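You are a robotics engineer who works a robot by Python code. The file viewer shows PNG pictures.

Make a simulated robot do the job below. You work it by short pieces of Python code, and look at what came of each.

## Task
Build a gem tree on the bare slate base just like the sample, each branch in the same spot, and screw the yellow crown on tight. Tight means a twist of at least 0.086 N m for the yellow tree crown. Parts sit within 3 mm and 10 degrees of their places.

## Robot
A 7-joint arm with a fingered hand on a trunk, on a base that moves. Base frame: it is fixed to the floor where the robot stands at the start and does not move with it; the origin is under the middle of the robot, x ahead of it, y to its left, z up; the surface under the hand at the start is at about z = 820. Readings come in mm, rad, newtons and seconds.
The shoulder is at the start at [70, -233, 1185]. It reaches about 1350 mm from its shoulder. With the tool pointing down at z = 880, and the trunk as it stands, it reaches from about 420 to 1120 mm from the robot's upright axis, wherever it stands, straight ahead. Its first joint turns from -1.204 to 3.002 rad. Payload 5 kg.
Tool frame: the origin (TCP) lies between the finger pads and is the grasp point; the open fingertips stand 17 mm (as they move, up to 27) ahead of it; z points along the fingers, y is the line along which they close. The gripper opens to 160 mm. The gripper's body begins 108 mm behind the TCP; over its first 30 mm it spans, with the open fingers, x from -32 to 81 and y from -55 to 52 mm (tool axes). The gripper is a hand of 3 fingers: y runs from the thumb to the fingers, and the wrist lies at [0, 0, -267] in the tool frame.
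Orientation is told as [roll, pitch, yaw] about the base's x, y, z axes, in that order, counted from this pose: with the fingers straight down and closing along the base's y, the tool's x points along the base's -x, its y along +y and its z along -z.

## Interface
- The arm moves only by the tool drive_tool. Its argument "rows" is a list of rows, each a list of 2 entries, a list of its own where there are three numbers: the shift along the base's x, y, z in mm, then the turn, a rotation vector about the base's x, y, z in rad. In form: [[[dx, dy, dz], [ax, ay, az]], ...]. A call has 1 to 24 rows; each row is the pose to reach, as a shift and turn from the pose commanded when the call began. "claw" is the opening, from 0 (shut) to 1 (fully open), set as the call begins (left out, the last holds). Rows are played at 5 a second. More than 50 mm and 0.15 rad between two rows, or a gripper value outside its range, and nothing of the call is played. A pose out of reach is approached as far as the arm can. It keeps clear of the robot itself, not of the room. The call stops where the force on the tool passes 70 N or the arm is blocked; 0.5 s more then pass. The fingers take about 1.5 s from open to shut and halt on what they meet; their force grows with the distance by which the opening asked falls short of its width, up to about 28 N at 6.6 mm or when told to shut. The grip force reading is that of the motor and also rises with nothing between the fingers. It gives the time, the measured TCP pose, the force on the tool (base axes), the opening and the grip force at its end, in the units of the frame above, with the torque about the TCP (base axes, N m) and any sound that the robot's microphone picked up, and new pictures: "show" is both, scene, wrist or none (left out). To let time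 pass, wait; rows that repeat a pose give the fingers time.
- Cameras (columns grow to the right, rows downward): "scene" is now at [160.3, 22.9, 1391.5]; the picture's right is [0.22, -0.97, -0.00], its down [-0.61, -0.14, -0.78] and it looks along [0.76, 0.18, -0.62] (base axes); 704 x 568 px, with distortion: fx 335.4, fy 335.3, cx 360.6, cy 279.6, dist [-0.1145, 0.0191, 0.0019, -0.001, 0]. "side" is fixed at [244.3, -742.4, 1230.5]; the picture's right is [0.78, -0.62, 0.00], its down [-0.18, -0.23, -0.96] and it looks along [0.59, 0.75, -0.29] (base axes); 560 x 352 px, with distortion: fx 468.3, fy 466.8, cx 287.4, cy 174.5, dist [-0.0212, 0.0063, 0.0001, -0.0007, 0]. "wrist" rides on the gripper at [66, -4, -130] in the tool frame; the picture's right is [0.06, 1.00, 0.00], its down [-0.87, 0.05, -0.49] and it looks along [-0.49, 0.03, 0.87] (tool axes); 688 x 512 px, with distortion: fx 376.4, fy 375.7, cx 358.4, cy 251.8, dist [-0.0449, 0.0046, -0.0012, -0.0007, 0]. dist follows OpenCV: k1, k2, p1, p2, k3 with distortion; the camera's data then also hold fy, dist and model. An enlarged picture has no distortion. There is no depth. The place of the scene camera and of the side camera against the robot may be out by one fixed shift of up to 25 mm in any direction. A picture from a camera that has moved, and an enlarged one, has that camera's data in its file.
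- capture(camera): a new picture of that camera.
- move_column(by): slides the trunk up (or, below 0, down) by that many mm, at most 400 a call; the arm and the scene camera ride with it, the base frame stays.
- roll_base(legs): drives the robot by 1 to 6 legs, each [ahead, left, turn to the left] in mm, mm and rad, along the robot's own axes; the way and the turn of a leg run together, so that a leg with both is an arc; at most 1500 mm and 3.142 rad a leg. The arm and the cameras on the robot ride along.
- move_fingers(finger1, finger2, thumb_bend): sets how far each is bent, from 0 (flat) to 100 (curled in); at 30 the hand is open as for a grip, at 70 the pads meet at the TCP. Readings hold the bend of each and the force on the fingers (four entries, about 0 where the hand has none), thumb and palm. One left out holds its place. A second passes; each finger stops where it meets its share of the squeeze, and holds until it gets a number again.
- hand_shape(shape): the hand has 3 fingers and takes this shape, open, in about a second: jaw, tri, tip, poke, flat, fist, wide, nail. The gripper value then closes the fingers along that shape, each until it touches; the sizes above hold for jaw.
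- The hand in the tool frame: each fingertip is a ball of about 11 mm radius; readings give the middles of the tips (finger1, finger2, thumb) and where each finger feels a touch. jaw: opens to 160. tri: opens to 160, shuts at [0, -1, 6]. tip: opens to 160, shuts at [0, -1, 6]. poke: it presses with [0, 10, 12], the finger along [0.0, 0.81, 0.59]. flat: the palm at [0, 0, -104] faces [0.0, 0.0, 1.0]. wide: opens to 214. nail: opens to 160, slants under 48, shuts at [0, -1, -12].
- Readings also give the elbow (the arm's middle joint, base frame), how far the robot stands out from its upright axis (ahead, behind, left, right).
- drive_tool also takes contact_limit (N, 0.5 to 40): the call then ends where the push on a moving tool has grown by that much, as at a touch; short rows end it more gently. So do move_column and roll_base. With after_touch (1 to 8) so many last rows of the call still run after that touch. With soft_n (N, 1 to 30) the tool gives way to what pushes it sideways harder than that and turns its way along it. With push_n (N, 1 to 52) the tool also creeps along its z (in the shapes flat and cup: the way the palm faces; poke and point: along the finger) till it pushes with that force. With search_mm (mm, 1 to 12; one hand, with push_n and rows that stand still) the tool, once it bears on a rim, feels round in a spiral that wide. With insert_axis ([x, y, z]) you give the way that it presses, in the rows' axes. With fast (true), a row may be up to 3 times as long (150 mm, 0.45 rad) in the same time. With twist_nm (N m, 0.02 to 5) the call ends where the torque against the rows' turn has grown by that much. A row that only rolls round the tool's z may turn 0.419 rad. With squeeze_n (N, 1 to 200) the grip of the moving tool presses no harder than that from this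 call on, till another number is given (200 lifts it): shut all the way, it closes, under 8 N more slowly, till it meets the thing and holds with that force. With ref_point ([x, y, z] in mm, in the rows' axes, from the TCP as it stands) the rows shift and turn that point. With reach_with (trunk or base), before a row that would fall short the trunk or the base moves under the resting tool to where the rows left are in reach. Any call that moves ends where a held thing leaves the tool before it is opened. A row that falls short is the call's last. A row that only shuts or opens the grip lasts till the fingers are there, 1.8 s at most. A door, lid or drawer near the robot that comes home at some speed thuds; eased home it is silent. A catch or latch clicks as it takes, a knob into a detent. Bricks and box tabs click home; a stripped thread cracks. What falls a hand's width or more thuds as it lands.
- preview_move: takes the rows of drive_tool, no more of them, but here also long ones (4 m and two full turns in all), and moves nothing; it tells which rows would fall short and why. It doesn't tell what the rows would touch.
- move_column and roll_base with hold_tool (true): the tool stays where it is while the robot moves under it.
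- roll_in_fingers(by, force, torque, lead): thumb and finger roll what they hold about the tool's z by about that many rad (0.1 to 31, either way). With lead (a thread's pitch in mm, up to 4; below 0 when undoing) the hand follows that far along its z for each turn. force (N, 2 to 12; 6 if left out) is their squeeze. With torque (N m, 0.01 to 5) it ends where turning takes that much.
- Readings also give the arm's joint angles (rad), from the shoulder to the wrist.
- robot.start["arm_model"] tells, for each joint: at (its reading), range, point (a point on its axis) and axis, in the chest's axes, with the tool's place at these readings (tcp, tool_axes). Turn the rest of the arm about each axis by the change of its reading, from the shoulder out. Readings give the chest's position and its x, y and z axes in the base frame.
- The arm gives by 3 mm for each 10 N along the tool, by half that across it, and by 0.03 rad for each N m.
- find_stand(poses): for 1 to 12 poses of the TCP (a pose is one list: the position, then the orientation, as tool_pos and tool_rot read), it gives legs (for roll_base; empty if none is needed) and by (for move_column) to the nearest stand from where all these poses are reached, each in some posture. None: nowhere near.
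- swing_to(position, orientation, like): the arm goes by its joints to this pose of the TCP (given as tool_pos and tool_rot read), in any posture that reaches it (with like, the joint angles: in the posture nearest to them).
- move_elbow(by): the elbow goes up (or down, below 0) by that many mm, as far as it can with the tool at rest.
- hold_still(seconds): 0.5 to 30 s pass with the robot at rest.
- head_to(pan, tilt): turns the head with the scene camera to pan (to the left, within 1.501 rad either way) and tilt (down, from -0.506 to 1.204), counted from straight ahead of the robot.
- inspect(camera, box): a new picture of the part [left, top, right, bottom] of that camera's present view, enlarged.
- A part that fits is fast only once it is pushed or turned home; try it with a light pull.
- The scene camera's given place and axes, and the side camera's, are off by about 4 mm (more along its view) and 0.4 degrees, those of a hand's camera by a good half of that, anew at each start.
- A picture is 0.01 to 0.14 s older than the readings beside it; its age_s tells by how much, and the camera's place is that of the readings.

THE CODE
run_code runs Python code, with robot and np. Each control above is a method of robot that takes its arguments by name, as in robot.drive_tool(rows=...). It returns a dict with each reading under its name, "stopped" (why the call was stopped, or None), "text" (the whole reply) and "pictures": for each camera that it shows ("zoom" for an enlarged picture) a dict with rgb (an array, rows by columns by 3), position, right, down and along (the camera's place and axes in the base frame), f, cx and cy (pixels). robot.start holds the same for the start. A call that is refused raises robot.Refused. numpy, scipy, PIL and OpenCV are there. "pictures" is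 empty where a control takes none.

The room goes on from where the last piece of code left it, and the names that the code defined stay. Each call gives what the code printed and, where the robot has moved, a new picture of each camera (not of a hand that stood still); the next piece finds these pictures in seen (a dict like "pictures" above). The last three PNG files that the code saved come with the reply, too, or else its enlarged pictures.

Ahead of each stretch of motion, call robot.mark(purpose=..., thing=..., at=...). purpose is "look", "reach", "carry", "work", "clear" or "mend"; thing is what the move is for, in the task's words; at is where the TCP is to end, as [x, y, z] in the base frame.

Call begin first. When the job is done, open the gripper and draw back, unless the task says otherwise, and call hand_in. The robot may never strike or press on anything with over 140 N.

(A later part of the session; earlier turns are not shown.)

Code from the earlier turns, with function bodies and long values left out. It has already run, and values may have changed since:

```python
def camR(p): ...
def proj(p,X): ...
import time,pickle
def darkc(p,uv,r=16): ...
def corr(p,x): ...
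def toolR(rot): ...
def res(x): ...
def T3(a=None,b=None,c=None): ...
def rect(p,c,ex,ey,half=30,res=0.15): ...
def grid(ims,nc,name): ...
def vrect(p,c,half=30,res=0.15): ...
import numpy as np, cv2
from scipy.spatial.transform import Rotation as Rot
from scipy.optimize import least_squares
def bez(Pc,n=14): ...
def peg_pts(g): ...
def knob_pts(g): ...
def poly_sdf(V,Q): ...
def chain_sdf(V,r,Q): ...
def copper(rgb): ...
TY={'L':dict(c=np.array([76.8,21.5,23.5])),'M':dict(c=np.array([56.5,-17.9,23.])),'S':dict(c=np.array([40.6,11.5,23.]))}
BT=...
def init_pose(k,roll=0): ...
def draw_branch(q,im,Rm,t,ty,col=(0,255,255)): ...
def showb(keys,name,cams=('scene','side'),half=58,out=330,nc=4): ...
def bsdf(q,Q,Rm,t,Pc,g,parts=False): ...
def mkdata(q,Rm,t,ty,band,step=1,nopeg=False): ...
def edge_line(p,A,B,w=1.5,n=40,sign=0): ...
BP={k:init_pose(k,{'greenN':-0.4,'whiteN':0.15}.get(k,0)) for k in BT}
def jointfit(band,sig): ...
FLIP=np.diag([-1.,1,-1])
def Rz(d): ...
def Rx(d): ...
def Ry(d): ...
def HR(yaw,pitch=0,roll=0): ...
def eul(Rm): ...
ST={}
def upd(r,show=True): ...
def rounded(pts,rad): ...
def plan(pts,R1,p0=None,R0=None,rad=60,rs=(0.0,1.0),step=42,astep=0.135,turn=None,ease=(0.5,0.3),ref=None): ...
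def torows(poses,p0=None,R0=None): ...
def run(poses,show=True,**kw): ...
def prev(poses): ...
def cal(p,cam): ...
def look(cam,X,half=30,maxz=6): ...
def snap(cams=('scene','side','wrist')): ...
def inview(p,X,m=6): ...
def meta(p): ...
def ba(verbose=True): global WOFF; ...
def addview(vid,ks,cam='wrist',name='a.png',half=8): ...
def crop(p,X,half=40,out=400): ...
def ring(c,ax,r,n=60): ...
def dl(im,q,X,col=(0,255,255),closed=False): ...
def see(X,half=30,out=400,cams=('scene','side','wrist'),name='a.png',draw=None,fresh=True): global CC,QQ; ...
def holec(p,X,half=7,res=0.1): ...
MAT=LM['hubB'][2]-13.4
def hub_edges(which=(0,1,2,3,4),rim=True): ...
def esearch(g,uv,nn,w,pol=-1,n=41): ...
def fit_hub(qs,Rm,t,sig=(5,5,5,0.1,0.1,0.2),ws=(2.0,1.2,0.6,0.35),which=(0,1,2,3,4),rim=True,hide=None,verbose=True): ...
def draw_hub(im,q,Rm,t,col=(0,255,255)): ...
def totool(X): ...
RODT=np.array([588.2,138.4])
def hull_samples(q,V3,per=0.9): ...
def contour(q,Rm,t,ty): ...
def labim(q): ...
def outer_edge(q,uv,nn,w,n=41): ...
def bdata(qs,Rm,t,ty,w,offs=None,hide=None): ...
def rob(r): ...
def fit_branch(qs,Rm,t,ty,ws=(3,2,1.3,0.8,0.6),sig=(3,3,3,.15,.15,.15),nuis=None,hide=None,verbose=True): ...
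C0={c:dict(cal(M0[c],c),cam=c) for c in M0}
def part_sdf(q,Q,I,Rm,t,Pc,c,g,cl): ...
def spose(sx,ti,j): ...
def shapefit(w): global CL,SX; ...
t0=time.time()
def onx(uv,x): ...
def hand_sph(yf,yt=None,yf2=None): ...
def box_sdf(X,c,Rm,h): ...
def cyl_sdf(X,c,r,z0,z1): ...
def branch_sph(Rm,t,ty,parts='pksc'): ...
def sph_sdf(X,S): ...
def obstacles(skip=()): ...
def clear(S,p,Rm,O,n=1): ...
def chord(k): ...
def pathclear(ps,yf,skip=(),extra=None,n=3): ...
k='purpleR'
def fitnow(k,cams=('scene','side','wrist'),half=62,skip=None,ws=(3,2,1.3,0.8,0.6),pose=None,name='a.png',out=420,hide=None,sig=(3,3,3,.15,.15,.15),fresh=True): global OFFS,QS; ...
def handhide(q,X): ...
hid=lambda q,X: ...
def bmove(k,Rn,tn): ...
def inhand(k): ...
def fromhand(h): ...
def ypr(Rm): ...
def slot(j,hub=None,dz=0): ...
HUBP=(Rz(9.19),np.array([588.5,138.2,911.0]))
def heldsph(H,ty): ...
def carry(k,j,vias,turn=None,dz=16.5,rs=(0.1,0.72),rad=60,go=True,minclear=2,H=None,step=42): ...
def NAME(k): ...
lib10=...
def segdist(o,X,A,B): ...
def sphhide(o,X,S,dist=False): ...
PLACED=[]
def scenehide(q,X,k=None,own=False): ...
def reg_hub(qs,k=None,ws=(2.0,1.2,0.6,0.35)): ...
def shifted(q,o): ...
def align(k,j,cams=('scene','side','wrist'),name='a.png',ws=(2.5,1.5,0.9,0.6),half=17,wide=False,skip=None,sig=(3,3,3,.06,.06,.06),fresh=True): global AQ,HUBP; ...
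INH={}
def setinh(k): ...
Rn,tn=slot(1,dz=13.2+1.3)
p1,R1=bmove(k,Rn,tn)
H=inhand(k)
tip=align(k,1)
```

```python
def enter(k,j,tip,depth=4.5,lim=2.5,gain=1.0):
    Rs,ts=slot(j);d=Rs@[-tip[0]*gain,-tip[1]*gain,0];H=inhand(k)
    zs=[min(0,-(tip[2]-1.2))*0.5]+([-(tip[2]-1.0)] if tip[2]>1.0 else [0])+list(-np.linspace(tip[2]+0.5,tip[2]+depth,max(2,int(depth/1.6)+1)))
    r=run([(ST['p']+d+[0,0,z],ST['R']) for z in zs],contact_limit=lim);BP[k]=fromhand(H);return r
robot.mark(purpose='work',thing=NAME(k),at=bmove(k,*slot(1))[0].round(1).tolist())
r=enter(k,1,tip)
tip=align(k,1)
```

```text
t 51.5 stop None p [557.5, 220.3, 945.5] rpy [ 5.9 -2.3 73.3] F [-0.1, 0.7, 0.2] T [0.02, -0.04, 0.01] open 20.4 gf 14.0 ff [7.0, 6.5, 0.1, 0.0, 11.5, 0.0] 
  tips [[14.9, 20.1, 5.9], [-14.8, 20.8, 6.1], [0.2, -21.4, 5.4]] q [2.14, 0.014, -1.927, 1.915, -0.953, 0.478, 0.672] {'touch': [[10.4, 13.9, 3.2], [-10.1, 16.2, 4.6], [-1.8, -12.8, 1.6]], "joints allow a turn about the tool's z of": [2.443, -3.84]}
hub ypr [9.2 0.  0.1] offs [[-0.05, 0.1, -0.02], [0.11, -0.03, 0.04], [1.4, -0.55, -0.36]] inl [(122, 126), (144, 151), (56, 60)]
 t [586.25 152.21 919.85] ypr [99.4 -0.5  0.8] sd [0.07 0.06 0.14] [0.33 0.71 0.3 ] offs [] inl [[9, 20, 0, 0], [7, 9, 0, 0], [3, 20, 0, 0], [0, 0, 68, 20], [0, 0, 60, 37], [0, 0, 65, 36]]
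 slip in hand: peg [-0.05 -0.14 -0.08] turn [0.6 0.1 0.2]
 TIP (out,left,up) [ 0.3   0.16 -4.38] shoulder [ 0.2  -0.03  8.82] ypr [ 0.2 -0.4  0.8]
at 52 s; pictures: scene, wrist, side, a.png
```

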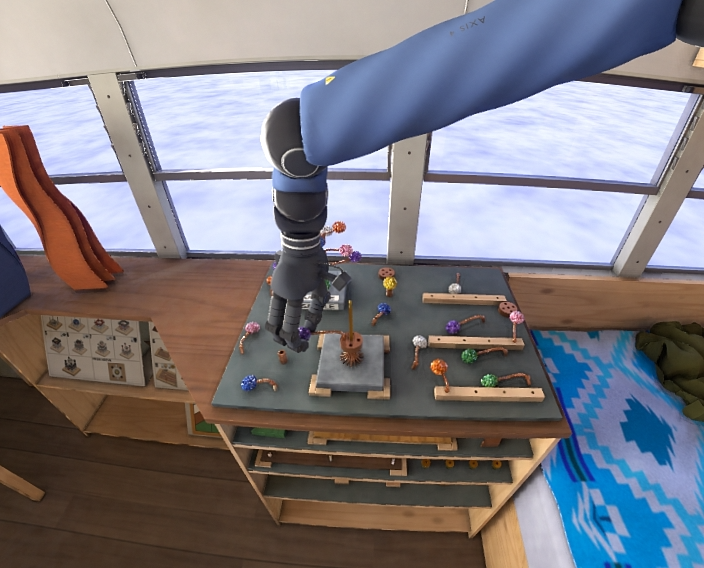

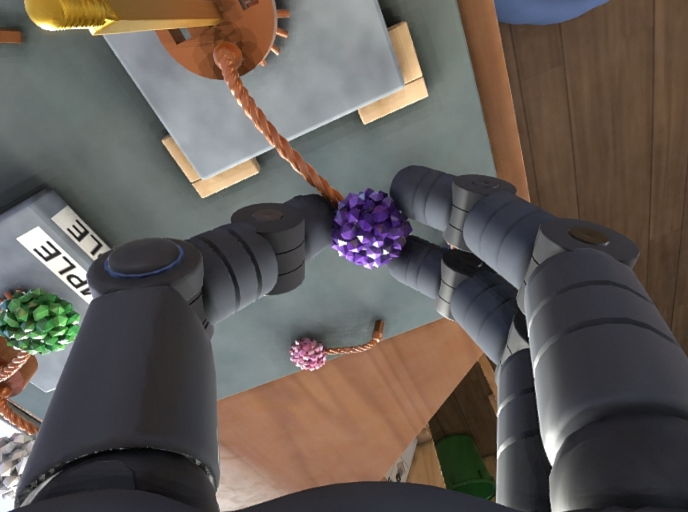

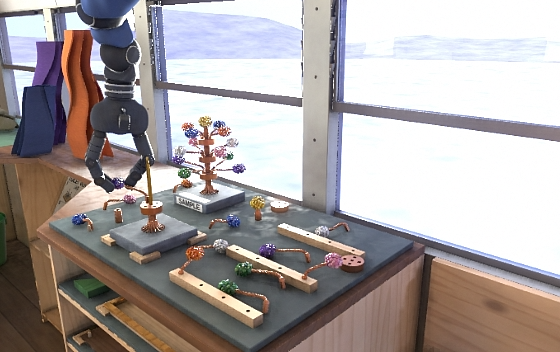

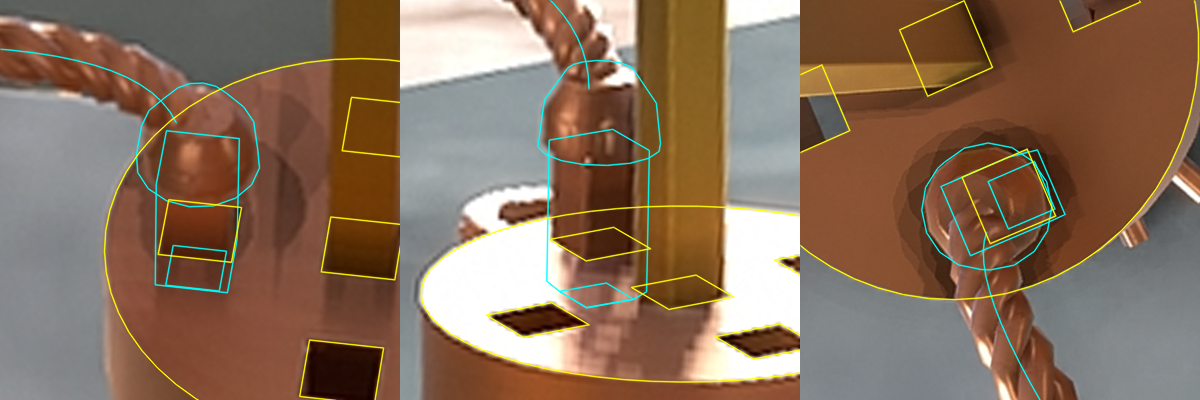

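```python
def home(k,j,tip,over=0.8,lim=3.0,d=(0,0,0)):
    H=inhand(k);dz=tip[2]+13.2+over;d=np.array(d,float)
    r=run([(ST['p']+d+[0,0,-z],ST['R']) for z in np.linspace(0,dz,max(2,int(dz/2)+2))[1:]],contact_limit=lim);BP[k]=fromhand(H);return r
r=home(k,1,tip)
tip=align(k,1)
```

```text
t 52.8 stop None p [556.6, 219.5, 935.5] rpy [ 5.9 -2.3 73.3] F [-1.2, 0.7, -0.1] T [0.0, -0.02, 0.0] open 20.4 gf 13.9 ff [6.8, 6.8, 0.1, 0.1, 11.0, 0.0] 
  tips [[14.9, 20.1, 5.9], [-14.8, 20.8, 6.1], [0.2, -21.4, 5.4]] q [2.128, 0.01, -1.932, 1.915, -0.949, 0.464, 0.672] {'touch': [[11.6, 13.4, 3.4], [-9.9, 15.9, 4.7], [-2.6, -13.6, 2.0]], "joints allow a turn about the tool's z of": [2.443, -3.84]}
hub ypr [9.2 0.1 0.2] offs [[0.05, 0.02, 0.04], [0.24, -0.09, -0.01], [0.83, -1.19, -0.77]] inl [(122, 125), (140, 146), (54, 56)]
 t [586.47 151.87 911.07] ypr [99.6  0.3  2.2] sd [0.15 0.12 0.18] [0.64 1.4  0.41] offs [] inl [[0, 14, 0, 0], [0, 5, 0, 0], [0, 13, 0, 0], [0, 0, 62, 18], [0, 0, 60, 36], [0, 0, 62, 38]]
 slip in hand: peg [-0.1   0.02  0.46] turn [1.5 0.8 0.2]
 TIP (out,left,up) [ -0.3    0.32 -13.16] shoulder [-0.18 -0.17  0.03] ypr [0.5 0.5 2.2]
at 53 s; pictures: scene, wrist, side, a.png
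```

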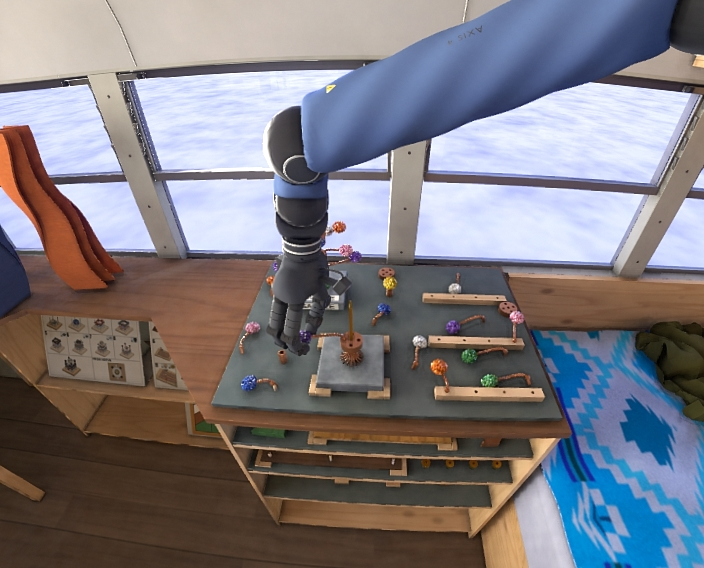

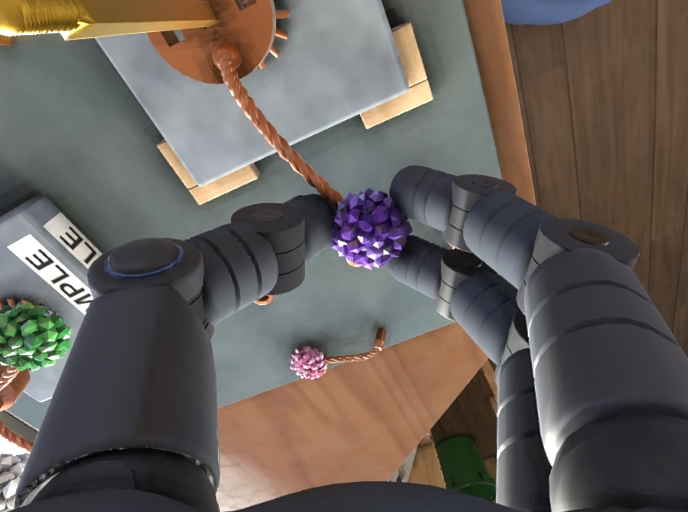

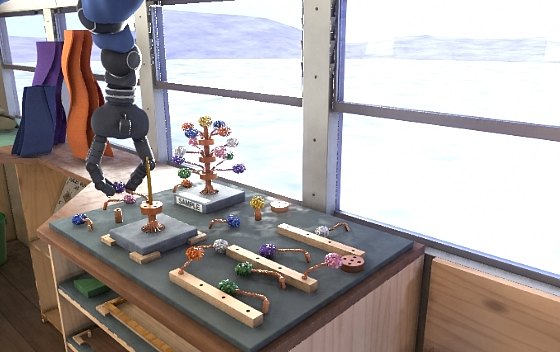

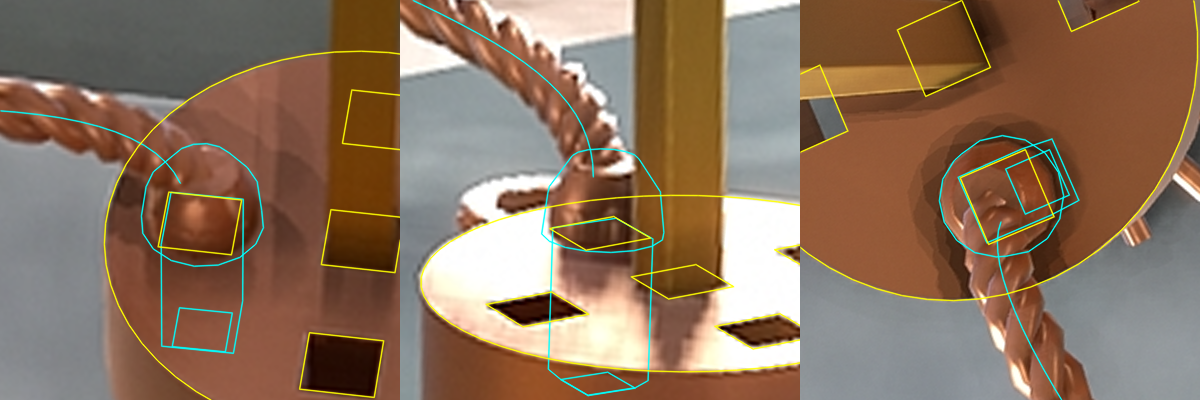

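```python
BP[k]=slot(1);PLACED.append(k)
lib11=r'''
def own_sdf(k,pose=None):
    Rb,tb=BP[k] if pose is None else pose;ty=BT[k];S=branch_sph(Rb,tb,ty,'pks');c=TY[ty]['c'];ax=np.array([15.5,15.5,12.0])
    def fc(X):
        Y=(X-tb)@Rb-c;k0=np.linalg.norm(Y/ax,axis=1);k1=np.linalg.norm(Y/ax**2,axis=1);return k0*(k0-1)/k1
    return fc,(lambda X:sph_sdf(X,S))
def closing(k,p,Rm,fs=None):
    fc,fo=fs or own_sdf(k);out=[];ys=np.arange(50,7.9,-0.5)
    for x,sg,z in((15,1,6),(-15,1,6),(0,-1,5)):
        X=np.c_[np.full(len(ys),x),sg*ys,np.full(len(ys),z)]@Rm.T+p;a,b=fc(X),fo(X);d=np.minimum(a,b)-8.6;i=np.nonzero(d<0)[0]
        if len(i)==0: out.append(None);continue
        i=i[0];f=fc if a[i]<b[i] else fo;n=f(X[i]+np.eye(3)*0.1)-f(X[i:i+1]);n=(n/np.linalg.norm(n))@Rm
        out.append((ys[i],'c' if a[i]<b[i] else 's',n,np.degrees(np.arccos(np.clip(n[1]*sg,-1,1)))))
    return out
def vis(H,k,j):
    Rn,tn=slot(j,dz=15);R1=Rn@H[0].T;p1=tn-R1@H[1];sv=dict(ST);ST['p'],ST['R']=p1,R1;ST['fingertips']=[[15,H[2],6],[-15,H[2],6],[0,-H[2]-1,5]]
    X=np.array([[a,b,z] for a in(-3,3) for b in(-3,3) for z in(-13,-7,0,5)])@Rn.T+tn;o=[]
    for c in('scene','side','wrist'):
        q={'position':p1+R1@[67.6,-5,-134] if c=='wrist' else C0[c]['position']};v=~scenehide(q,X,k)
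        if c=='wrist':
            d=(X-q['position'])@R1;cc=d@np.array([[0.06,1,0],[-0.87,0.05,-0.49],[-0.49,0.03,0.87]]).T;v&=(cc[:,1]/cc[:,2]>-0.66)&(cc[:,1]/cc[:,2]<0.6)&(abs(cc[:,0]/cc[:,2])<0.88)
        o.append(round(v.mean(),1))
    ST.update(sv);return o,p1,R1
def evalgrip(k,p,Rm,slots,margin=4,O=None,fs=None,full=True):
    ct=closing(k,p,Rm,fs)
    if ct[2] is None or (ct[0] is None and ct[1] is None): return None
    yf=max(c[0] for c in ct[:2] if c);yt=ct[2][0];dy=(yf-yt+1.5)/2;p=p+Rm[:,1]*dy;y0=yf-dy
    O=O or obstacles((k,));S,I=hand_sph(y0+1.2+margin);a=clear(S[I<3],p,Rm,O)[0];low=((S[:,:3]@Rm.T+p)[:,2]-S[:,3]).min()-MAT
    fc,fo=fs or own_sdf(k);S2,I2=hand_sph(y0);m=np.isin(I2,[i for i in range(3) if ct[i] is None or ct[i][1]=='c'])
    own=min([(fo(s[m,:3]@Rm.T+p)-s[m,3]).min() for s in(S,S2)]) if m.any() else 99
    r=dict(p=p,R=Rm,y0=y0,clear=a,low=low,own=own,ang=[None if c is None else '%s%.0f'%(c[1],c[3]) for c in ct],ct=ct)
    if full:
        Rb,tb=BP[k];H=(Rm.T@Rb,Rm.T@(tb-p),y0);r['place']={}
        for j in slots:
            v,p1,R1=vis(H,k,j);S3,_=hand_sph(y0+7);r['place'][j]=(np.degrees(eul(R1)).round().tolist(),clear(S3,p1-[0,0,15],R1,O)[0],v)
    return r
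def pr(tag,r):
    if r: print(tag,'y0 %.1f'%r['y0'],r['clear'],'low %.1f own %.1f'%(r['low'],r['own']),r['ang'],r.get('place',''))
def cgrip(k,phi,dx=0,dz=0,pitch=0,roll=0):
    az,c=chord(k);Rm=HR(az+phi,pitch,roll);p=c-Rm@[dx,1.5,5.5]+[0,0,dz];S,_=hand_sph(24);low=((S[:,:3]@Rm.T+p)[:,2]-S[:,3]).min()-MAT
    return p+[0,0,max(0,0.3-low)],Rm
def sgrip(k,x0,phi,dz=0,pitch=0,roll=0,dpsi=0):
    Rb,tb=BP[k];B=bez(TY[BT[k]]['P'],200);Bw=B@Rb.T+tb;i=np.argmin(abs(B[:,0]-x0));j=np.argmin(abs(np.linalg.norm(Bw-Bw[i],axis=1)-30)+(np.arange(200)<i)*99);m=(Bw[i]+Bw[j])/2;d=Bw[j]-Bw[i]
    Rm=HR(np.degrees(np.arctan2(d[1],d[0]))+phi+dpsi,pitch,roll);p=m-Rm@[0,0,5.5]+[0,0,dz];S,_=hand_sph(14);low=((S[:,:3]@Rm.T+p)[:,2]-S[:,3]).min()-MAT
    return p+[0,0,max(0,0.3-low)],Rm
'''
open('lib11.py','w').write(lib11);exec(lib11)
k='purpleM'
for phi in(210,220,230):pr(('purpleM',phi),evalgrip(k,*cgrip(k,phi),(3,)))
for phi in(0,180):pr(('purpleM stem',phi),evalgrip(k,*sgrip(k,18,phi),(3,)))
t0=time.time()
for k in('greenM','greenN'):
    O=obstacles((k,));O={a:O[a] for a in('rack1','rack2','greenM','greenN','orangeR') if a in O};fs=own_sdf(k);res=[]
    for phi in range(-90,270,6):
        for dx in(-9,-7,-5,-2.5,0,2.5,5,7,9):
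            r=evalgrip(k,*cgrip(k,phi,dx),(),margin=3,O=O,fs=fs,full=False)
            if r and r['ct'][2][1]=='c': res.append((min(r['clear'][0],r['own']),phi,dx))
    res.sort(reverse=True)
    for sc_,phi,dx in res[:7]: pr((k,phi,dx),evalgrip(k,*cgrip(k,phi,dx),(0,2),margin=3))
print(time.time()-t0)
```

```text
Traceback (most recent call last):
  File "code48", line 50, in <module>
    for phi in(210,220,230):pr(('purpleM',phi),evalgrip(k,*cgrip(k,phi),(3,)))
                                               ~~~~~~~~^^^^^^^^^^^^^^^^^^^^^^
IndexError: boolean index did not match indexed array along axis 0; size of axis is 136 but size of corresponding boolean axis is 138
at 53 s; pictures: none, as the robot has not moved
```

```python
lib11=lib11.replace("S2,I2=hand_sph(y0);m=np.isin(I2,[i for i in range(3) if ct[i] is None or ct[i][1]=='c'])","ids=[i for i in range(3) if ct[i] is None or ct[i][1]=='c']").replace("own=min([(fo(s[m,:3]@Rm.T+p)-s[m,3]).min() for s in(S,S2)]) if m.any() else 99","own=min([(fo(s[np.isin(i,ids),:3]@Rm.T+p)-s[np.isin(i,ids),3]).min() for s,i in((S,I),hand_sph(y0))]) if ids else 99")
open('lib11.py','w').write(lib11);exec(lib11)
k='purpleM'
for phi in(210,220,230):pr(('purpleM',phi),evalgrip(k,*cgrip(k,phi),(3,)))
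for phi in(0,180):pr(('purpleM stem',phi),evalgrip(k,*sgrip(k,18,phi),(3,)))
t0=time.time()
for k in('greenM','greenN'):
    O=obstacles((k,));O={a:O[a] for a in('rack1','rack2','greenM','greenN','orangeR') if a in O};fs=own_sdf(k);res=[]
    for phi in range(-90,270,6):
        for dx in(-9,-7,-5,-2.5,0,2.5,5,7,9):
            r=evalgrip(k,*cgrip(k,phi,dx),(),margin=3,O=O,fs=fs,full=False)
            if r and r['ct'][2][1]=='c': res.append((min(r['clear'][0],r['own']),phi,dx))
    res.sort(reverse=True)
    for sc_,phi,dx in res[:7]: pr((k,phi,dx),evalgrip(k,*cgrip(k,phi,dx),(0,2),margin=3))
print(time.time()-t0)
```

```text
('purpleM', 210) y0 20.2 (1.5, 'rack2') low 0.3 own 9.0 ['c41', 'c39', 'c5'] {3: ([12.0, 13.0, 147.0], (33.1, 'rod'), [np.float64(1.0), np.float64(1.0), np.float64(1.0)])}
('purpleM', 220) y0 20.2 (5.9, 'rack2') low 0.3 own 7.0 ['c41', 'c39', 'c4'] {3: ([14.0, 11.0, 157.0], (28.5, 'rod'), [np.float64(1.0), np.float64(1.0), np.float64(1.0)])}
('purpleM', 230) y0 20.2 (11.0, 'rack2') low 0.3 own 4.5 ['c40', 'c39', 'c4'] {3: ([16.0, 8.0, 166.0], (23.9, 'rod'), [np.float64(1.0), np.float64(1.0), np.float64(0.1)])}
('purpleM stem', 0) y0 10.2 (8.8, 'rack2') low 4.0 own 99.0 ['s17', 's12', 's3'] {3: ([-4.0, -17.0, -63.0], (4.1, 'stack'), [np.float64(1.0), np.float64(0.6), np.float64(0.5)])}
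('purpleM stem', 180) y0 10.0 (22.2, 'rack2') low 4.0 own 99.0 ['s12', 's17', 's3'] {3: ([4.0, 17.0, 117.0], (12.1, 'stack'), [np.float64(0.6), np.float64(0.2), np.float64(1.0)])}
('greenM', 78, 7) y0 34.5 (14.1, 'greenN') low 0.3 own 21.2 ['s76', 'c66', 'c21'] {0: ([-18.0, 0.0, 103.0], (-9.4, 'rod'), [np.float64(0.2), np.float64(0.9), np.float64(0.6)]), 2: ([-18.0, 1.0, -77.0], (-8.3, 'rod'), [np.float64(0.0), np.float64(0.0), np.float64(0.6)])}
('greenM', 72, 0) y0 35.0 (13.1, 'rack2') low 0.3 own 20.2 ['s69', 'c38', 'c14'] {0: ([-18.0, -1.0, 97.0], (-9.5, 'rod'), [np.float64(0.2), np.float64(0.9), np.float64(0.8)]), 2: ([-18.0, -1.0, -83.0], (-8.4, 'rod'), [np.float64(0.0), np.float64(0.0), np.float64(0.8)])}
('greenM', 78, 5) y0 34.8 (12.8, 'rack2') low 0.3 own 21.1 ['s83', 'c57', 'c18'] {0: ([-18.0, 0.0, 103.0], (-11.4, 'rod'), [np.float64(0.2), np.float64(0.9), np.float64(0.4)]), 2: ([-18.0, 1.0, -77.0], (-10.3, 'rod'), [np.float64(0.0), np.float64(0.0), np.float64(0.4)])}
('greenM', 78, 9) y0 34.2 (12.4, 'greenN') low 0.3 own 21.5 ['s67', None, 'c25'] {0: ([-18.0, 0.0, 103.0], (-7.4, 'rod'), [np.float64(0.2), np.float64(0.9), np.float64(0.8)]), 2: ([-18.0, 1.0, -77.0], (-6.3, 'rod'), [np.float64(0.5), np.float64(0.0), np.float64(0.8)])}
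('greenM', 72, 2.5) y0 35.0 (12.2, 'greenN') low 0.3 own 20.7 ['s73', 'c47', 'c15'] {0: ([-18.0, -1.0, 97.0], (-7.0, 'rod'), [np.float64(0.2), np.float64(0.9), np.float64(0.9)]), 2: ([-18.0, -1.0, -83.0], (-5.9, 'rod'), [np.float64(0.0), np.float64(0.0), np.float64(0.9)])}
('greenM', 72, 5) y0 34.0 (10.9, 'greenN') low 0.3 own 20.9 ['s67', 'c57', 'c18'] {0: ([-18.0, -1.0, 97.0], (-4.4, 'rod'), [np.float64(0.2), np.float64(1.0), np.float64(1.0)]), 2: ([-18.0, -1.0, -83.0], (-3.3, 'rod'), [np.float64(0.0), np.float64(0.0), np.float64(1.0)])}
('greenM', 72, 7) y0 31.2 (10.7, 'greenN') low 0.3 own 21.1 ['s61', 'c67', 'c21'] {0: ([-18.0, -1.0, 97.0], (-2.1, 'rod'), [np.float64(0.2), np.float64(1.0), np.float64(1.0)]), 2: ([-18.0, -1.0, -83.0], (-1.1, 'rod'), [np.float64(0.5), np.float64(0.0), np.float64(1.0)])}
('greenN', 96, -9) y0 34.0 (9.4, 'rack1') low 0.3 own 9.6 [None, 's80', 'c30'] {0: ([-15.0, 38.0, 111.0], (-16.1, 'rod'), [np.float64(0.2), np.float64(0.9), np.float64(0.0)]), 2: ([-15.0, 38.0, -69.0], (-17.0, 'rod'), [np.float64(0.0), np.float64(0.5), np.float64(0.0)])}
('greenN', 96, -7) y0 34.5 (7.3, 'rack1') low 0.3 own 7.7 ['c78', 's82', 'c24'] {0: ([-15.0, 38.0, 111.0], (-16.2, 'rod'), [np.float64(0.2), np.float64(0.9), np.float64(0.0)]), 2: ([-15.0, 38.0, -69.0], (-15.5, 'rod'), [np.float64(0.2), np.float64(0.4), np.float64(0.0)])}
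('greenN', 102, -9) y0 34.2 (6.1, 'rack1') low 0.3 own 14.9 [None, 's126', 'c29'] {0: ([-11.0, 39.0, 119.0], (-16.4, 'rod'), [np.float64(0.2), np.float64(1.0), np.float64(0.0)]), 2: ([-11.0, 40.0, -61.0], (-16.2, 'rod'), [np.float64(0.0), np.float64(0.8), np.float64(0.0)])}
('greenN', 90, -9) y0 26.5 (5.8, 'rack1') low 0.3 own 4.9 [None, 's84', 'c30'] {0: ([-20.0, 36.0, 104.0], (-5.2, 'rod'), [np.float64(0.2), np.float64(1.0), np.float64(0.0)]), 2: ([-20.0, 36.0, -76.0], (-4.7, 'rod'), [np.float64(0.1), np.float64(0.4), np.float64(0.0)])}
('greenN', 102, -7) y0 34.5 (4.1, 'rack1') low 0.3 own 12.9 [None, 's112', 'c24'] {0: ([-11.0, 39.0, 119.0], (-16.6, 'rod'), [np.float64(0.2), np.float64(1.0), np.float64(0.0)]), 2: ([-11.0, 40.0, -61.0], (-17.2, 'rod'), [np.float64(0.0), np.float64(0.7), np.float64(0.0)])}
('greenN', 108, -9) y0 34.2 (3.0, 'rack1') low 0.3 own 19.5 [None, 's46', 'c28'] {0: ([-6.0, 40.0, 126.0], (-11.1, 'rod'), [np.float64(0.2), np.float64(1.0), np.float64(0.0)]), 2: ([-6.0, 40.0, -54.0], (-12.1, 'rod'), [np.float64(0.0), np.float64(1.0), np.float64(0.0)])}
('greenN', 102, -5) y0 35.0 (2.0, 'rack1') low 0.3 own 10.9 ['c65', 's106', 'c18'] {0: ([-11.0, 39.0, 119.0], (-17.0, 'rod'), [np.float64(0.2), np.float64(1.0), np.float64(0.0)]), 2: ([-11.0, 40.0, -61.0], (-16.0, 'rod'), [np.float64(0.0), np.float64(0.6), np.float64(0.0)])}
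14.888938426971436
at 53 s; pictures: none, as the robot has not moved
```

```python
t0=time.time()
for k in('greenM','greenN'):
    O=obstacles((k,));O={a:O[a] for a in('rack1','rack2','greenM','greenN','orangeR') if a in O};fs=own_sdf(k);res=[]
    for phi in list(range(-90,-40,4))+list(range(60,130,4))+list(range(220,270,4)):
        for dx in(-9,-7,-5,-3,0,3,5,7,9):
            r=evalgrip(k,*cgrip(k,phi,dx),(),margin=2.5,O=O,fs=fs,full=False)
            if r and all(c is None or c[1]=='c' for c in r['ct']): res.append((min(r['clear'][0],r['own']),phi,dx))
    res.sort(reverse=True)
    for sc_,phi,dx in res[:8]:
        r=evalgrip(k,*cgrip(k,phi,dx),(),margin=2.5);pr((k,phi,dx),r)
k='greenN'
for x0 in(6,10,14,18):
    for roll in(0,-8,8):
        for dz in(0,2):
            r=evalgrip(k,*sgrip(k,x0,180,dz=dz,roll=roll),(),margin=1.5);pr((k,'stem',x0,roll,dz),r)
print(time.time()-t0)
```

```text
('greenM', 252, -9) y0 21.5 (7.2, 'rack2') low 0.3 own 4.7 [None, 'c18', 'c22'] {}
('greenM', 248, -9) y0 21.5 (4.7, 'rack2') low 0.3 own 5.9 [None, 'c17', 'c22'] {}
('greenM', 256, -9) y0 21.5 (8.0, 'orangeR') low 0.3 own 3.6 [None, 'c18', 'c22'] {}
('greenM', 252, -7) y0 21.5 (5.4, 'rack2') low 0.3 own 3.2 ['c67', 'c22', 'c17'] {}
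('greenM', 248, -7) y0 21.5 (3.0, 'rack2') low 0.3 own 4.3 ['c67', 'c21', 'c17'] {}
('greenM', 260, -9) y0 21.5 (5.7, 'orangeR') low 0.3 own 2.4 [None, 'c18', 'c22'] {}
('greenM', 244, -9) y0 21.5 (2.3, 'rack2') low 0.3 own 6.9 [None, 'c17', 'c22'] {}
('greenM', 256, -7) y0 21.5 (7.9, 'rack2') low 0.3 own 2.0 ['c67', 'c22', 'c17'] {}
('greenN', 96, -3) y0 20.5 (1.0, 'rack1') low 0.3 own 1.0 ['c54', 'c35', 'c15'] {}
('greenN', 92, -5) y0 21.0 (1.5, 'rack1') low 0.3 own 0.4 ['c63', 'c29', 'c20'] {}
('greenN', 88, -7) y0 20.8 (1.5, 'rack1') low 0.3 own -0.1 ['c77', 'c24', 'c26'] {}
('greenN', 84, -9) y0 20.8 (1.2, 'rack1') low 0.3 own -0.4 [None, 'c19', 'c31'] {}
('greenN', 88, -5) y0 20.8 (-0.6, 'rack1') low 0.3 own 1.8 ['c62', 'c30', 'c20'] {}
('greenN', 92, -3) y0 20.5 (-0.7, 'rack1') low 0.3 own 2.4 ['c54', 'c35', 'c15'] {}
('greenN', 96, -5) y0 21.0 (3.3, 'rack1') low 0.3 own -1.0 ['c64', 'c29', 'c20'] {}
('greenN', 100, 0) y0 20.0 (-1.4, 'rack1') low 0.3 own 2.5 ['c43', 'c44', 'c8'] {}
('greenN', 'stem', 6, 0, 0) y0 9.5 (2.2, 'rack1') low 1.2 own 99.0 ['s16', 's15', 's2'] {}
('greenN', 'stem', 6, 0, 2) y0 9.8 (3.2, 'rack1') low 3.2 own 99.0 ['s22', 's9', 's12'] {}
('greenN', 'stem', 6, -8, 0) y0 9.5 (2.9, 'rack1') low 0.3 own 99.0 ['s20', 's11', 's8'] {}
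('greenN', 'stem', 6, -8, 2) y0 9.5 (3.4, 'rack1') low 0.9 own 99.0 ['s22', 's9', 's11'] {}
('greenN', 'stem', 6, 8, 0) y0 9.8 (0.7, 'rack1') low 0.8 own 99.0 ['s22', 's9', 's12'] {}
('greenN', 'stem', 6, 8, 2) y0 9.8 (0.8, 'rack1') low 0.9 own 99.0 ['s22', 's9', 's13'] {}
('greenN', 'stem', 10, 0, 0) y0 9.8 (1.7, 'rack1') low 0.9 own 99.0 ['s8', 's14', 's9'] {}
('greenN', 'stem', 10, 0, 2) y0 9.5 (2.9, 'rack1') low 2.9 own 99.0 ['s19', 's7', 's15'] {}
('greenN', 'stem', 10, -8, 0) y0 9.5 (2.7, 'rack1') low 0.3 own 99.0 ['s17', 's8', 's13'] {}
('greenN', 'stem', 10, -8, 2) y0 9.5 (2.7, 'rack1') low 0.7 own 99.0 ['s18', 's7', 's14'] {}
('greenN', 'stem', 10, 8, 0) y0 9.8 (0.3, 'rack1') low 0.7 own 99.0 ['s19', 's7', 's14'] {}
('greenN', 'stem', 10, 8, 2) y0 9.8 (0.3, 'rack1') low 0.7 own 99.0 ['s19', 's7', 's14'] {}
('greenN', 'stem', 14, 0, 0) y0 10.0 (0.8, 'rack1') low 0.5 own 99.0 ['s8', 's14', 's6'] {}
('greenN', 'stem', 14, 0, 2) y0 9.8 (2.0, 'rack1') low 2.5 own 99.0 ['s18', 's9', 's16'] {}
('greenN', 'stem', 14, -8, 0) y0 9.5 (2.2, 'rack1') low 0.3 own 99.0 ['s19', 's9', 's16'] {}
('greenN', 'stem', 14, -8, 2) y0 9.5 (2.2, 'rack1') low 0.3 own 99.0 ['s19', 's9', 's16'] {}
('greenN', 'stem', 14, 8, 0) y0 9.8 (0.0, 'rack1') low 0.7 own 99.0 ['s22', 's9', 's19'] {}
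('greenN', 'stem', 14, 8, 2) y0 9.8 (0.0, 'rack1') low 0.7 own 99.0 ['s22', 's9', 's19'] {}
('greenN', 'stem', 18, 0, 0) y0 10.0 (0.2, 'rack1') low 0.3 own 99.0 ['s9', 's10', 's6'] {}
('greenN', 'stem', 18, 0, 2) y0 9.8 (1.3, 'rack1') low 2.0 own 99.0 ['s18', 's1', 's15'] {}
('greenN', 'stem', 18, -8, 0) y0 9.5 (1.6, 'rack1') low 0.3 own 99.0 ['s21', 's1', 's18'] {}
('greenN', 'stem', 18, -8, 2) y0 9.5 (1.6, 'rack1') low 0.3 own 99.0 ['s21', 's1', 's18'] {}
('greenN', 'stem', 18, 8, 0) y0 10.0 (-0.8, 'rack1') low 0.6 own 99.0 ['s23', 's4', 's21'] {}
('greenN', 'stem', 18, 8, 2) y0 10.0 (-0.8, 'rack1') low 0.6 own 99.0 ['s23', 's4', 's21'] {}
9.790085077285767
at 53 s; pictures: none, as the robot has not moved
```

```python
lib12=r'''
def inreach(ps):
    r=robot.preview_move(rows=torows(ps[::-1][::int(np.ceil(len(ps)/24))][::-1]));ok=r['text'].startswith('every')
    if not ok: print(r['text'][:300])
    return ok
def goto_pre(name,g,R1,vias,turn=None,claw=0.22,release=None,up=22,back=30,rs=(0.15,0.85),rad=60,go=True,minclear=1.5,skip=(),away=None):
    pre=g+[0,0,up];a=ST['p']-ST['R'][:,2]*back*0.5+[0,0,back*0.5] if away is None else np.array(away,float)
    ps=plan([a]+list(vias)+[pre+[0,0,40],pre],R1,turn=turn,rs=rs,rad=rad)
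    print(len(ps),np.degrees(eul(R1)).round(1),g.round(1));d=pathclear(ps,claw*80+10.5,skip=skip,n=5);ok=inreach(ps)
    if go and ok and d>minclear:
        if release:
            robot.mark(purpose='clear',thing=release,at=a.round(1).tolist());run([(ST['p'],ST['R'])],False,claw=claw)
        robot.mark(purpose='reach',thing=name,at=g.round(1).tolist());run(ps,claw=claw);return True
    print('NOT MOVED');return False
def checkplaced(k,j,cams=('scene','side'),name='b.png'):
    Rm,t=fitnow(k,cams=cams,skip={'all':[0]},ws=(2,1.3,0.8,0.6),name=name,fresh=False,hide=lambda q,X:scenehide(q,X,k),out=330)
    Rs,ts=slot(j);c=TY[BT[k]]['c'];print(' seated',k,'shoulder',((t-ts)@Rs).round(2),'ypr',ypr(Rs.T@Rm).round(1),'cluster off',((t+Rm@c-ts)@Rs-c).round(1))
'''
open('lib12.py','w').write(lib12);exec(lib12)
k='purpleM';GR=dict(phi=221)
r=evalgrip(k,*cgrip(k,**GR),());g,R1=r['p'],r['R']
if goto_pre(NAME(k),g,R1,[[570,205,1045],[660,50,1045]],turn=-92,release='purple branch'):
    BP[k]=fitnow(k);checkplaced('purpleR',1)
```

```text
18 [  0.    0.  -18.5] [732.4 -67.3 850.1]
clear [((1.6, 0), 'purpleR'), ((12.3, 17), 'rack2'), ((13.1, 17), 'purpleM'), ((17.7, 6), 'rod'), ((44.0, 0), 'stack')]
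t 58.1 stop None p [732.1, -65.9, 871.5] rpy [ -0.5   0.1 -18.3] F [0.0, 0.1, -0.4] T [-0.02, -0.03, 0.02] open 34.6 gf 0.0 ff [0.0, 0.1, 0.0, 0.1, 0.0, 0.1] 
  tips [[14.6, 27.8, 7.4], [-15.1, 27.4, 6.0], [0.3, -28.4, 5.2]] q [2.018, 0.401, -2.091, 1.864, -1.143, 0.295, 1.737] {"joints allow a turn about the tool's z of": [1.222, -4.887]}
 t [ 774.94 -135.65  844.68] ypr [104.4  18.   -0.4] sd [0.22 0.24 0.18] [0.34 0.57 0.16] offs [[-0.01, 0.02, -0.01], [-0.15, -0.36, 0.01]] inl [[0, 0, 5, 68], [26, 17, 72, 40], [19, 19, 62, 66]]
 t [586.46 153.21 910.96] ypr [ 96.2  -4.4 -15.3] sd [0.2  0.22 0.25] [0.91 1.84 0.62] offs [[-0.1, 0.01, -0.08]] inl [[0, 22, 39, 38], [0, 7, 41, 40]]
 seated purpleR shoulder [ 1.14 -0.37 -0.09] ypr [ -3.   -4.2 -15.4] cluster off [ 1.2  0.8 -1.4]
at 58 s; pictures: scene, wrist, side, a.png, b.png
```

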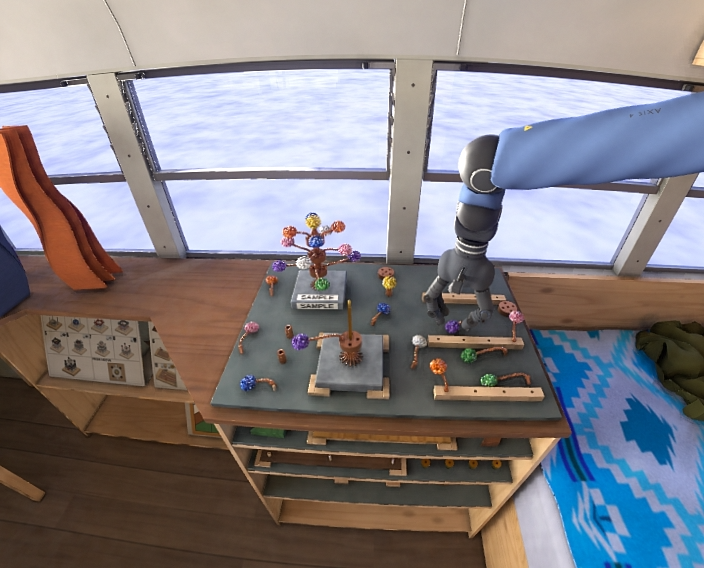

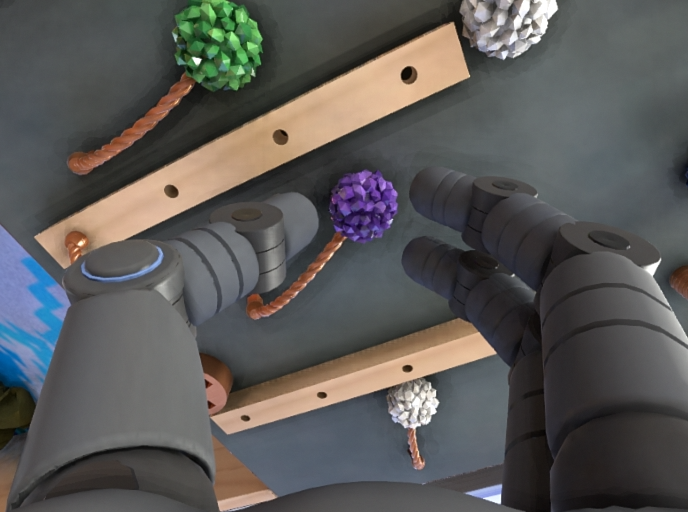

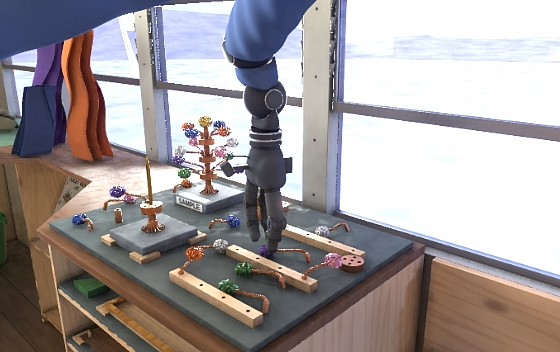

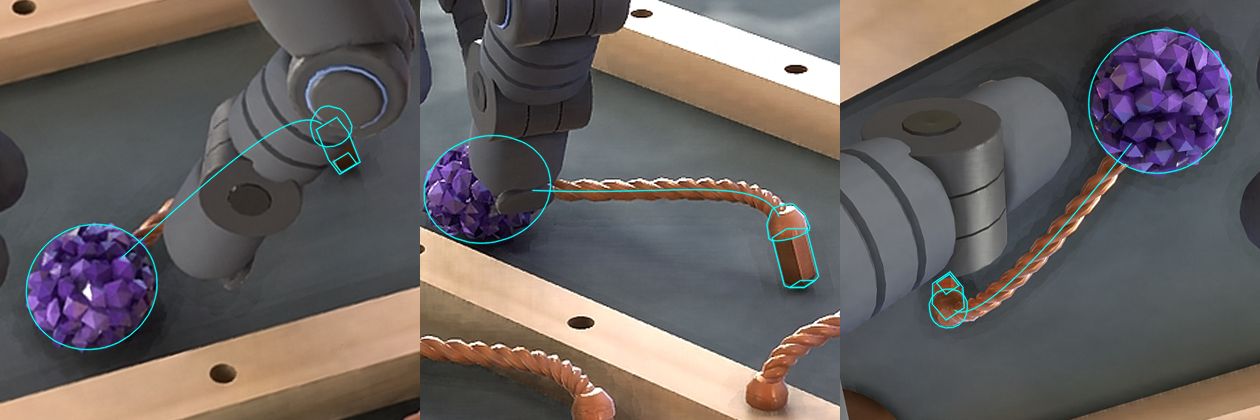

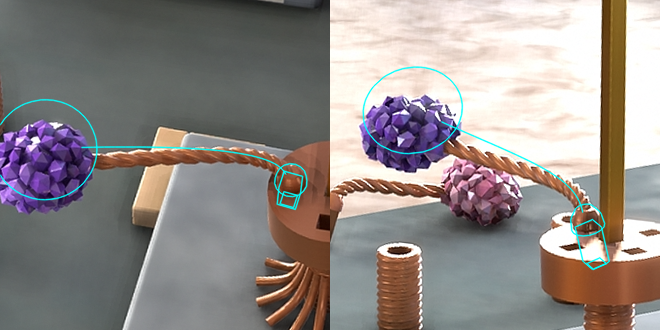

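```python
def hubnow(cams=('scene','side')):
    global HUBP
    qh=[look(c,HUBP[1],26) for c in cams]
    for i in range(2):
        Rh,of=reg_hub(qh);HUBP=(Rh,HUBP[1])
    return qh,of
def checkplaced(k,j,cams=('scene','side'),name='b.png',droop=2.5):
    qh,of=hubnow(cams)
    Rs,ts=slot(j);BP[k]=(Rs@Ry(droop),ts)
    Rm,t=fitnow(k,cams=cams,skip={'all':[0]},ws=(3,2,1.3,0.8,0.6),name=None,fresh=False,hide=lambda q,X:scenehide(q,X,k),sig=(1,1,2,.04,.06,.04));BP[k]=(Rm,t)
    c=TY[BT[k]]['c'];print(' seated',k,'shoulder',((t-ts)@Rs).round(2),'ypr',ypr(Rs.T@Rm).round(1),'cluster off',((t+Rm@c-ts)@Rs-c).round(1))
    ims=[]
    for q in QS:
        cq=crop(q,t+Rm@c*0.45,56,380);im=cq['rgb'].copy();draw_branch(cq,im,Rm,t,BT[k]);draw_hub(im,cq,*HUBP,col=(255,255,0));ims.append(im)
    if name: grid(ims,len(ims),name)
QSs,OFs=QS,OFFS
checkplaced('purpleR',1)
QS,OFFS=QSs,OFs
```

```text
hub ypr [ 9.6 -0.2 -2.9] offs [[0.07, 0.25, 0.12], [0.08, 0.13, 0.42]] inl [(123, 125), (141, 146)]
hub ypr [ 9.5 -0.2 -3. ] offs [[0.07, 0.25, 0.12], [0.1, 0.11, 0.41]] inl [(124, 125), (137, 146)]
 t [585.96 152.74 910.67] ypr [100.1   7.    1. ] sd [0.19 0.21 0.19] [0.71 1.43 0.31] offs [[-0.01, 0.01, -0.0]] inl [[0, 24, 70, 67], [0, 7, 59, 66]]
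 seated purpleR shoulder [0.76 0.1  0.43] ypr [0.6 4.1 1.1] cluster off [ 1.9  0.5 -4.5]
at 58 s; pictures: b.png
```

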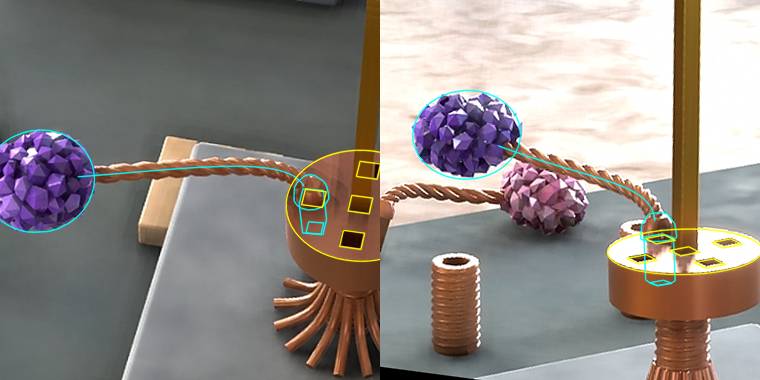

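```python
lib13=r'''
def descend(k,gripf,claw,lim=2.5):
    r=evalgrip(k,*gripf(),(),margin=claw*80+10.5-22);pr('grip',r)
    off=OFFS[[q['cam'] for q in QS].index('wrist')]
    g=r['p']+off;R1=r['R'];d=g-ST['p'];print('shift',d.round(2))
    robot.mark(purpose='reach',thing=NAME(k),at=g.round(1).tolist())
    ps=[(ST['p']+d*[1,1,f],R1) for f in(0.2,0.45,0.68,0.86,1.0)];ps[0]=(ST['p']+d*[0.7,0.7,0.2],R1)
    return run(ps,claw=claw,contact_limit=lim)
def shut(sq=14,n=4): return run([(ST['p'],ST['R'])]*n,claw=0.0,squeeze_n=sq)
def lift(k,dz=28,d=(0,0),name='a.png',**kw):
    H=inhand(k);robot.mark(purpose='carry',thing=NAME(k),at=(ST['p']+[d[0],d[1],dz]).round(1).tolist())
    run([(ST['p']+[d[0]*f,d[1]*f,dz*f],ST['R']) for f in(0.1,0.35,0.7,1.0)])
    BP[k]=fitnow(k,pose=fromhand(H),ws=(5,3.5,2.3,1.4,0.9,0.6),name=name,**kw);setinh(k);H2=inhand(k);print('in hand',ypr(FLIP@H[0]).round(1),H[1].round(1),'->',ypr(FLIP@H2[0]).round(1),H2[1].round(1))
'''
open('lib13.py','w').write(lib13);exec(lib13)
k='purpleM'
r=descend(k,lambda:cgrip(k,**GR),0.21)
print('z',ST['p'][2])
if ST['p'][2]<852:
    shut();lift(k)
```

```text
grip y0 20.2 (6.6, 'rack2') low 0.3 own 6.8 ['c41', 'c39', 'c5'] {}
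Traceback (most recent call last):
  File "code53", line 17, in <module>
    r=descend(k,lambda:cgrip(k,**GR),0.21)
ValueError: 'wrist' is not in list
at 58 s; pictures: none, as the robot has not moved
```

```python
_cp=checkplaced
def checkplaced(*a,**kw):
    global QS,OFFS
    sv=(QS,OFFS);_cp(*a,**kw);QS,OFFS=sv
k='purpleM';BP[k]=fitnow(k,fresh=False,name=None)
r=descend(k,lambda:cgrip(k,**GR),0.21)
print('z',ST['p'][2])
if ST['p'][2]<852:
    shut();lift(k)
```

```text
t [ 774.93 -135.61  844.67] ypr [104.3  18.   -0.4] sd [0.22 0.24 0.18] [0.33 0.54 0.16] offs [[-0.01, 0.03, -0.02], [-0.13, -0.41, 0.04]] inl [[0, 0, 5, 68], [38, 17, 72, 41], [16, 20, 62, 66]]
grip y0 20.2 (6.6, 'rack2') low 0.3 own 6.8 ['c41', 'c39', 'c5'] {}
shift [  0.91  -1.64 -21.32]
t 59.9 stop stopped in row 5: the force on the tool changed by as much as was asked; the commanded pose now lies on the row's line, as far along as the tool got p [733.6, -67.1, 850.3] rpy [  0.3   0.  -18.9] F [-0.5, 0.0, 1.5] T [-0.02, 0.02, -0.01] open 33.4 gf 0.0 ff [0.1, 0.0, 0.1, 0.0, 0.8, 0.0] 
  tips [[15.8, 27.1, 6.1], [-15.1, 27.4, 6.0], [0.3, -28.4, 5.2]] q [1.988, 0.412, -2.094, 1.869, -1.126, 0.258, 1.744] {'touch': [None, None, [1.7, -32.5, 19.6]], "joints allow a turn about the tool's z of": [1.222, -4.887], 'stopped in row 5': "the force on the tool changed by as much as was asked; the commanded pose now lies on the row's line, as far along as the tool got"}
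z 850.3
t 61.2 stop None p [733.1, -68.0, 851.1] rpy [  0.3   0.  -18.8] F [-0.2, 0.2, 0.4] T [-0.01, 0.01, -0.05] open 21.2 gf 13.6 ff [6.0, 5.0, 0.0, 0.0, 11.2, 0.1] 
  tips [[15.0, 18.9, 5.3], [-15.3, 22.3, 6.4], [0.1, -20.2, 3.7]] q [1.986, 0.412, -2.094, 1.868, -1.126, 0.258, 1.742] {'mean force': [0.16, -0.07, 1.43], 'touch': [[10.6, 12.4, 8.0], [-10.0, 15.2, 8.4], [-0.3, -11.0, 2.6]], "joints allow a turn about the tool's z of": [1.222, -4.887]}
t 62.4 stop None p [732.2, -67.4, 879.2] rpy [  0.3   0.  -18.8] F [0.8, 0.1, -0.1] T [-0.01, -0.03, -0.02] open 21.2 gf 14.2 ff [6.2, 5.0, 0.0, 0.0, 11.1, 0.0] 
  tips [[15.0, 18.9, 5.3], [-15.3, 22.3, 6.4], [0.1, -20.2, 3.7]] q [2.016, 0.421, -2.072, 1.871, -1.152, 0.291, 1.74] {'touch': [[11.4, 13.0, 7.2], [-9.8, 14.6, 7.8], [0.2, -11.3, 3.4]], "joints allow a turn about the tool's z of": [1.222, -4.887]}
 t [ 776.39 -133.86  877.03] ypr [106.3  21.4   3. ] sd [0.22 0.24 0.17] [0.27 0.47 0.19] offs [[0.01, -0.01, 0.02], [0.15, -0.18, -0.3]] inl [[0, 0, 16, 31], [39, 17, 66, 17], [35, 24, 65, 35]]
in hand [123.2  18.3  -0.2] [-61.4 -50.6   6.1] -> [125.2  21.6   3.2] [-63.2 -48.7   1.9]
at 62 s; pictures: scene, wrist, side, a.png
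```

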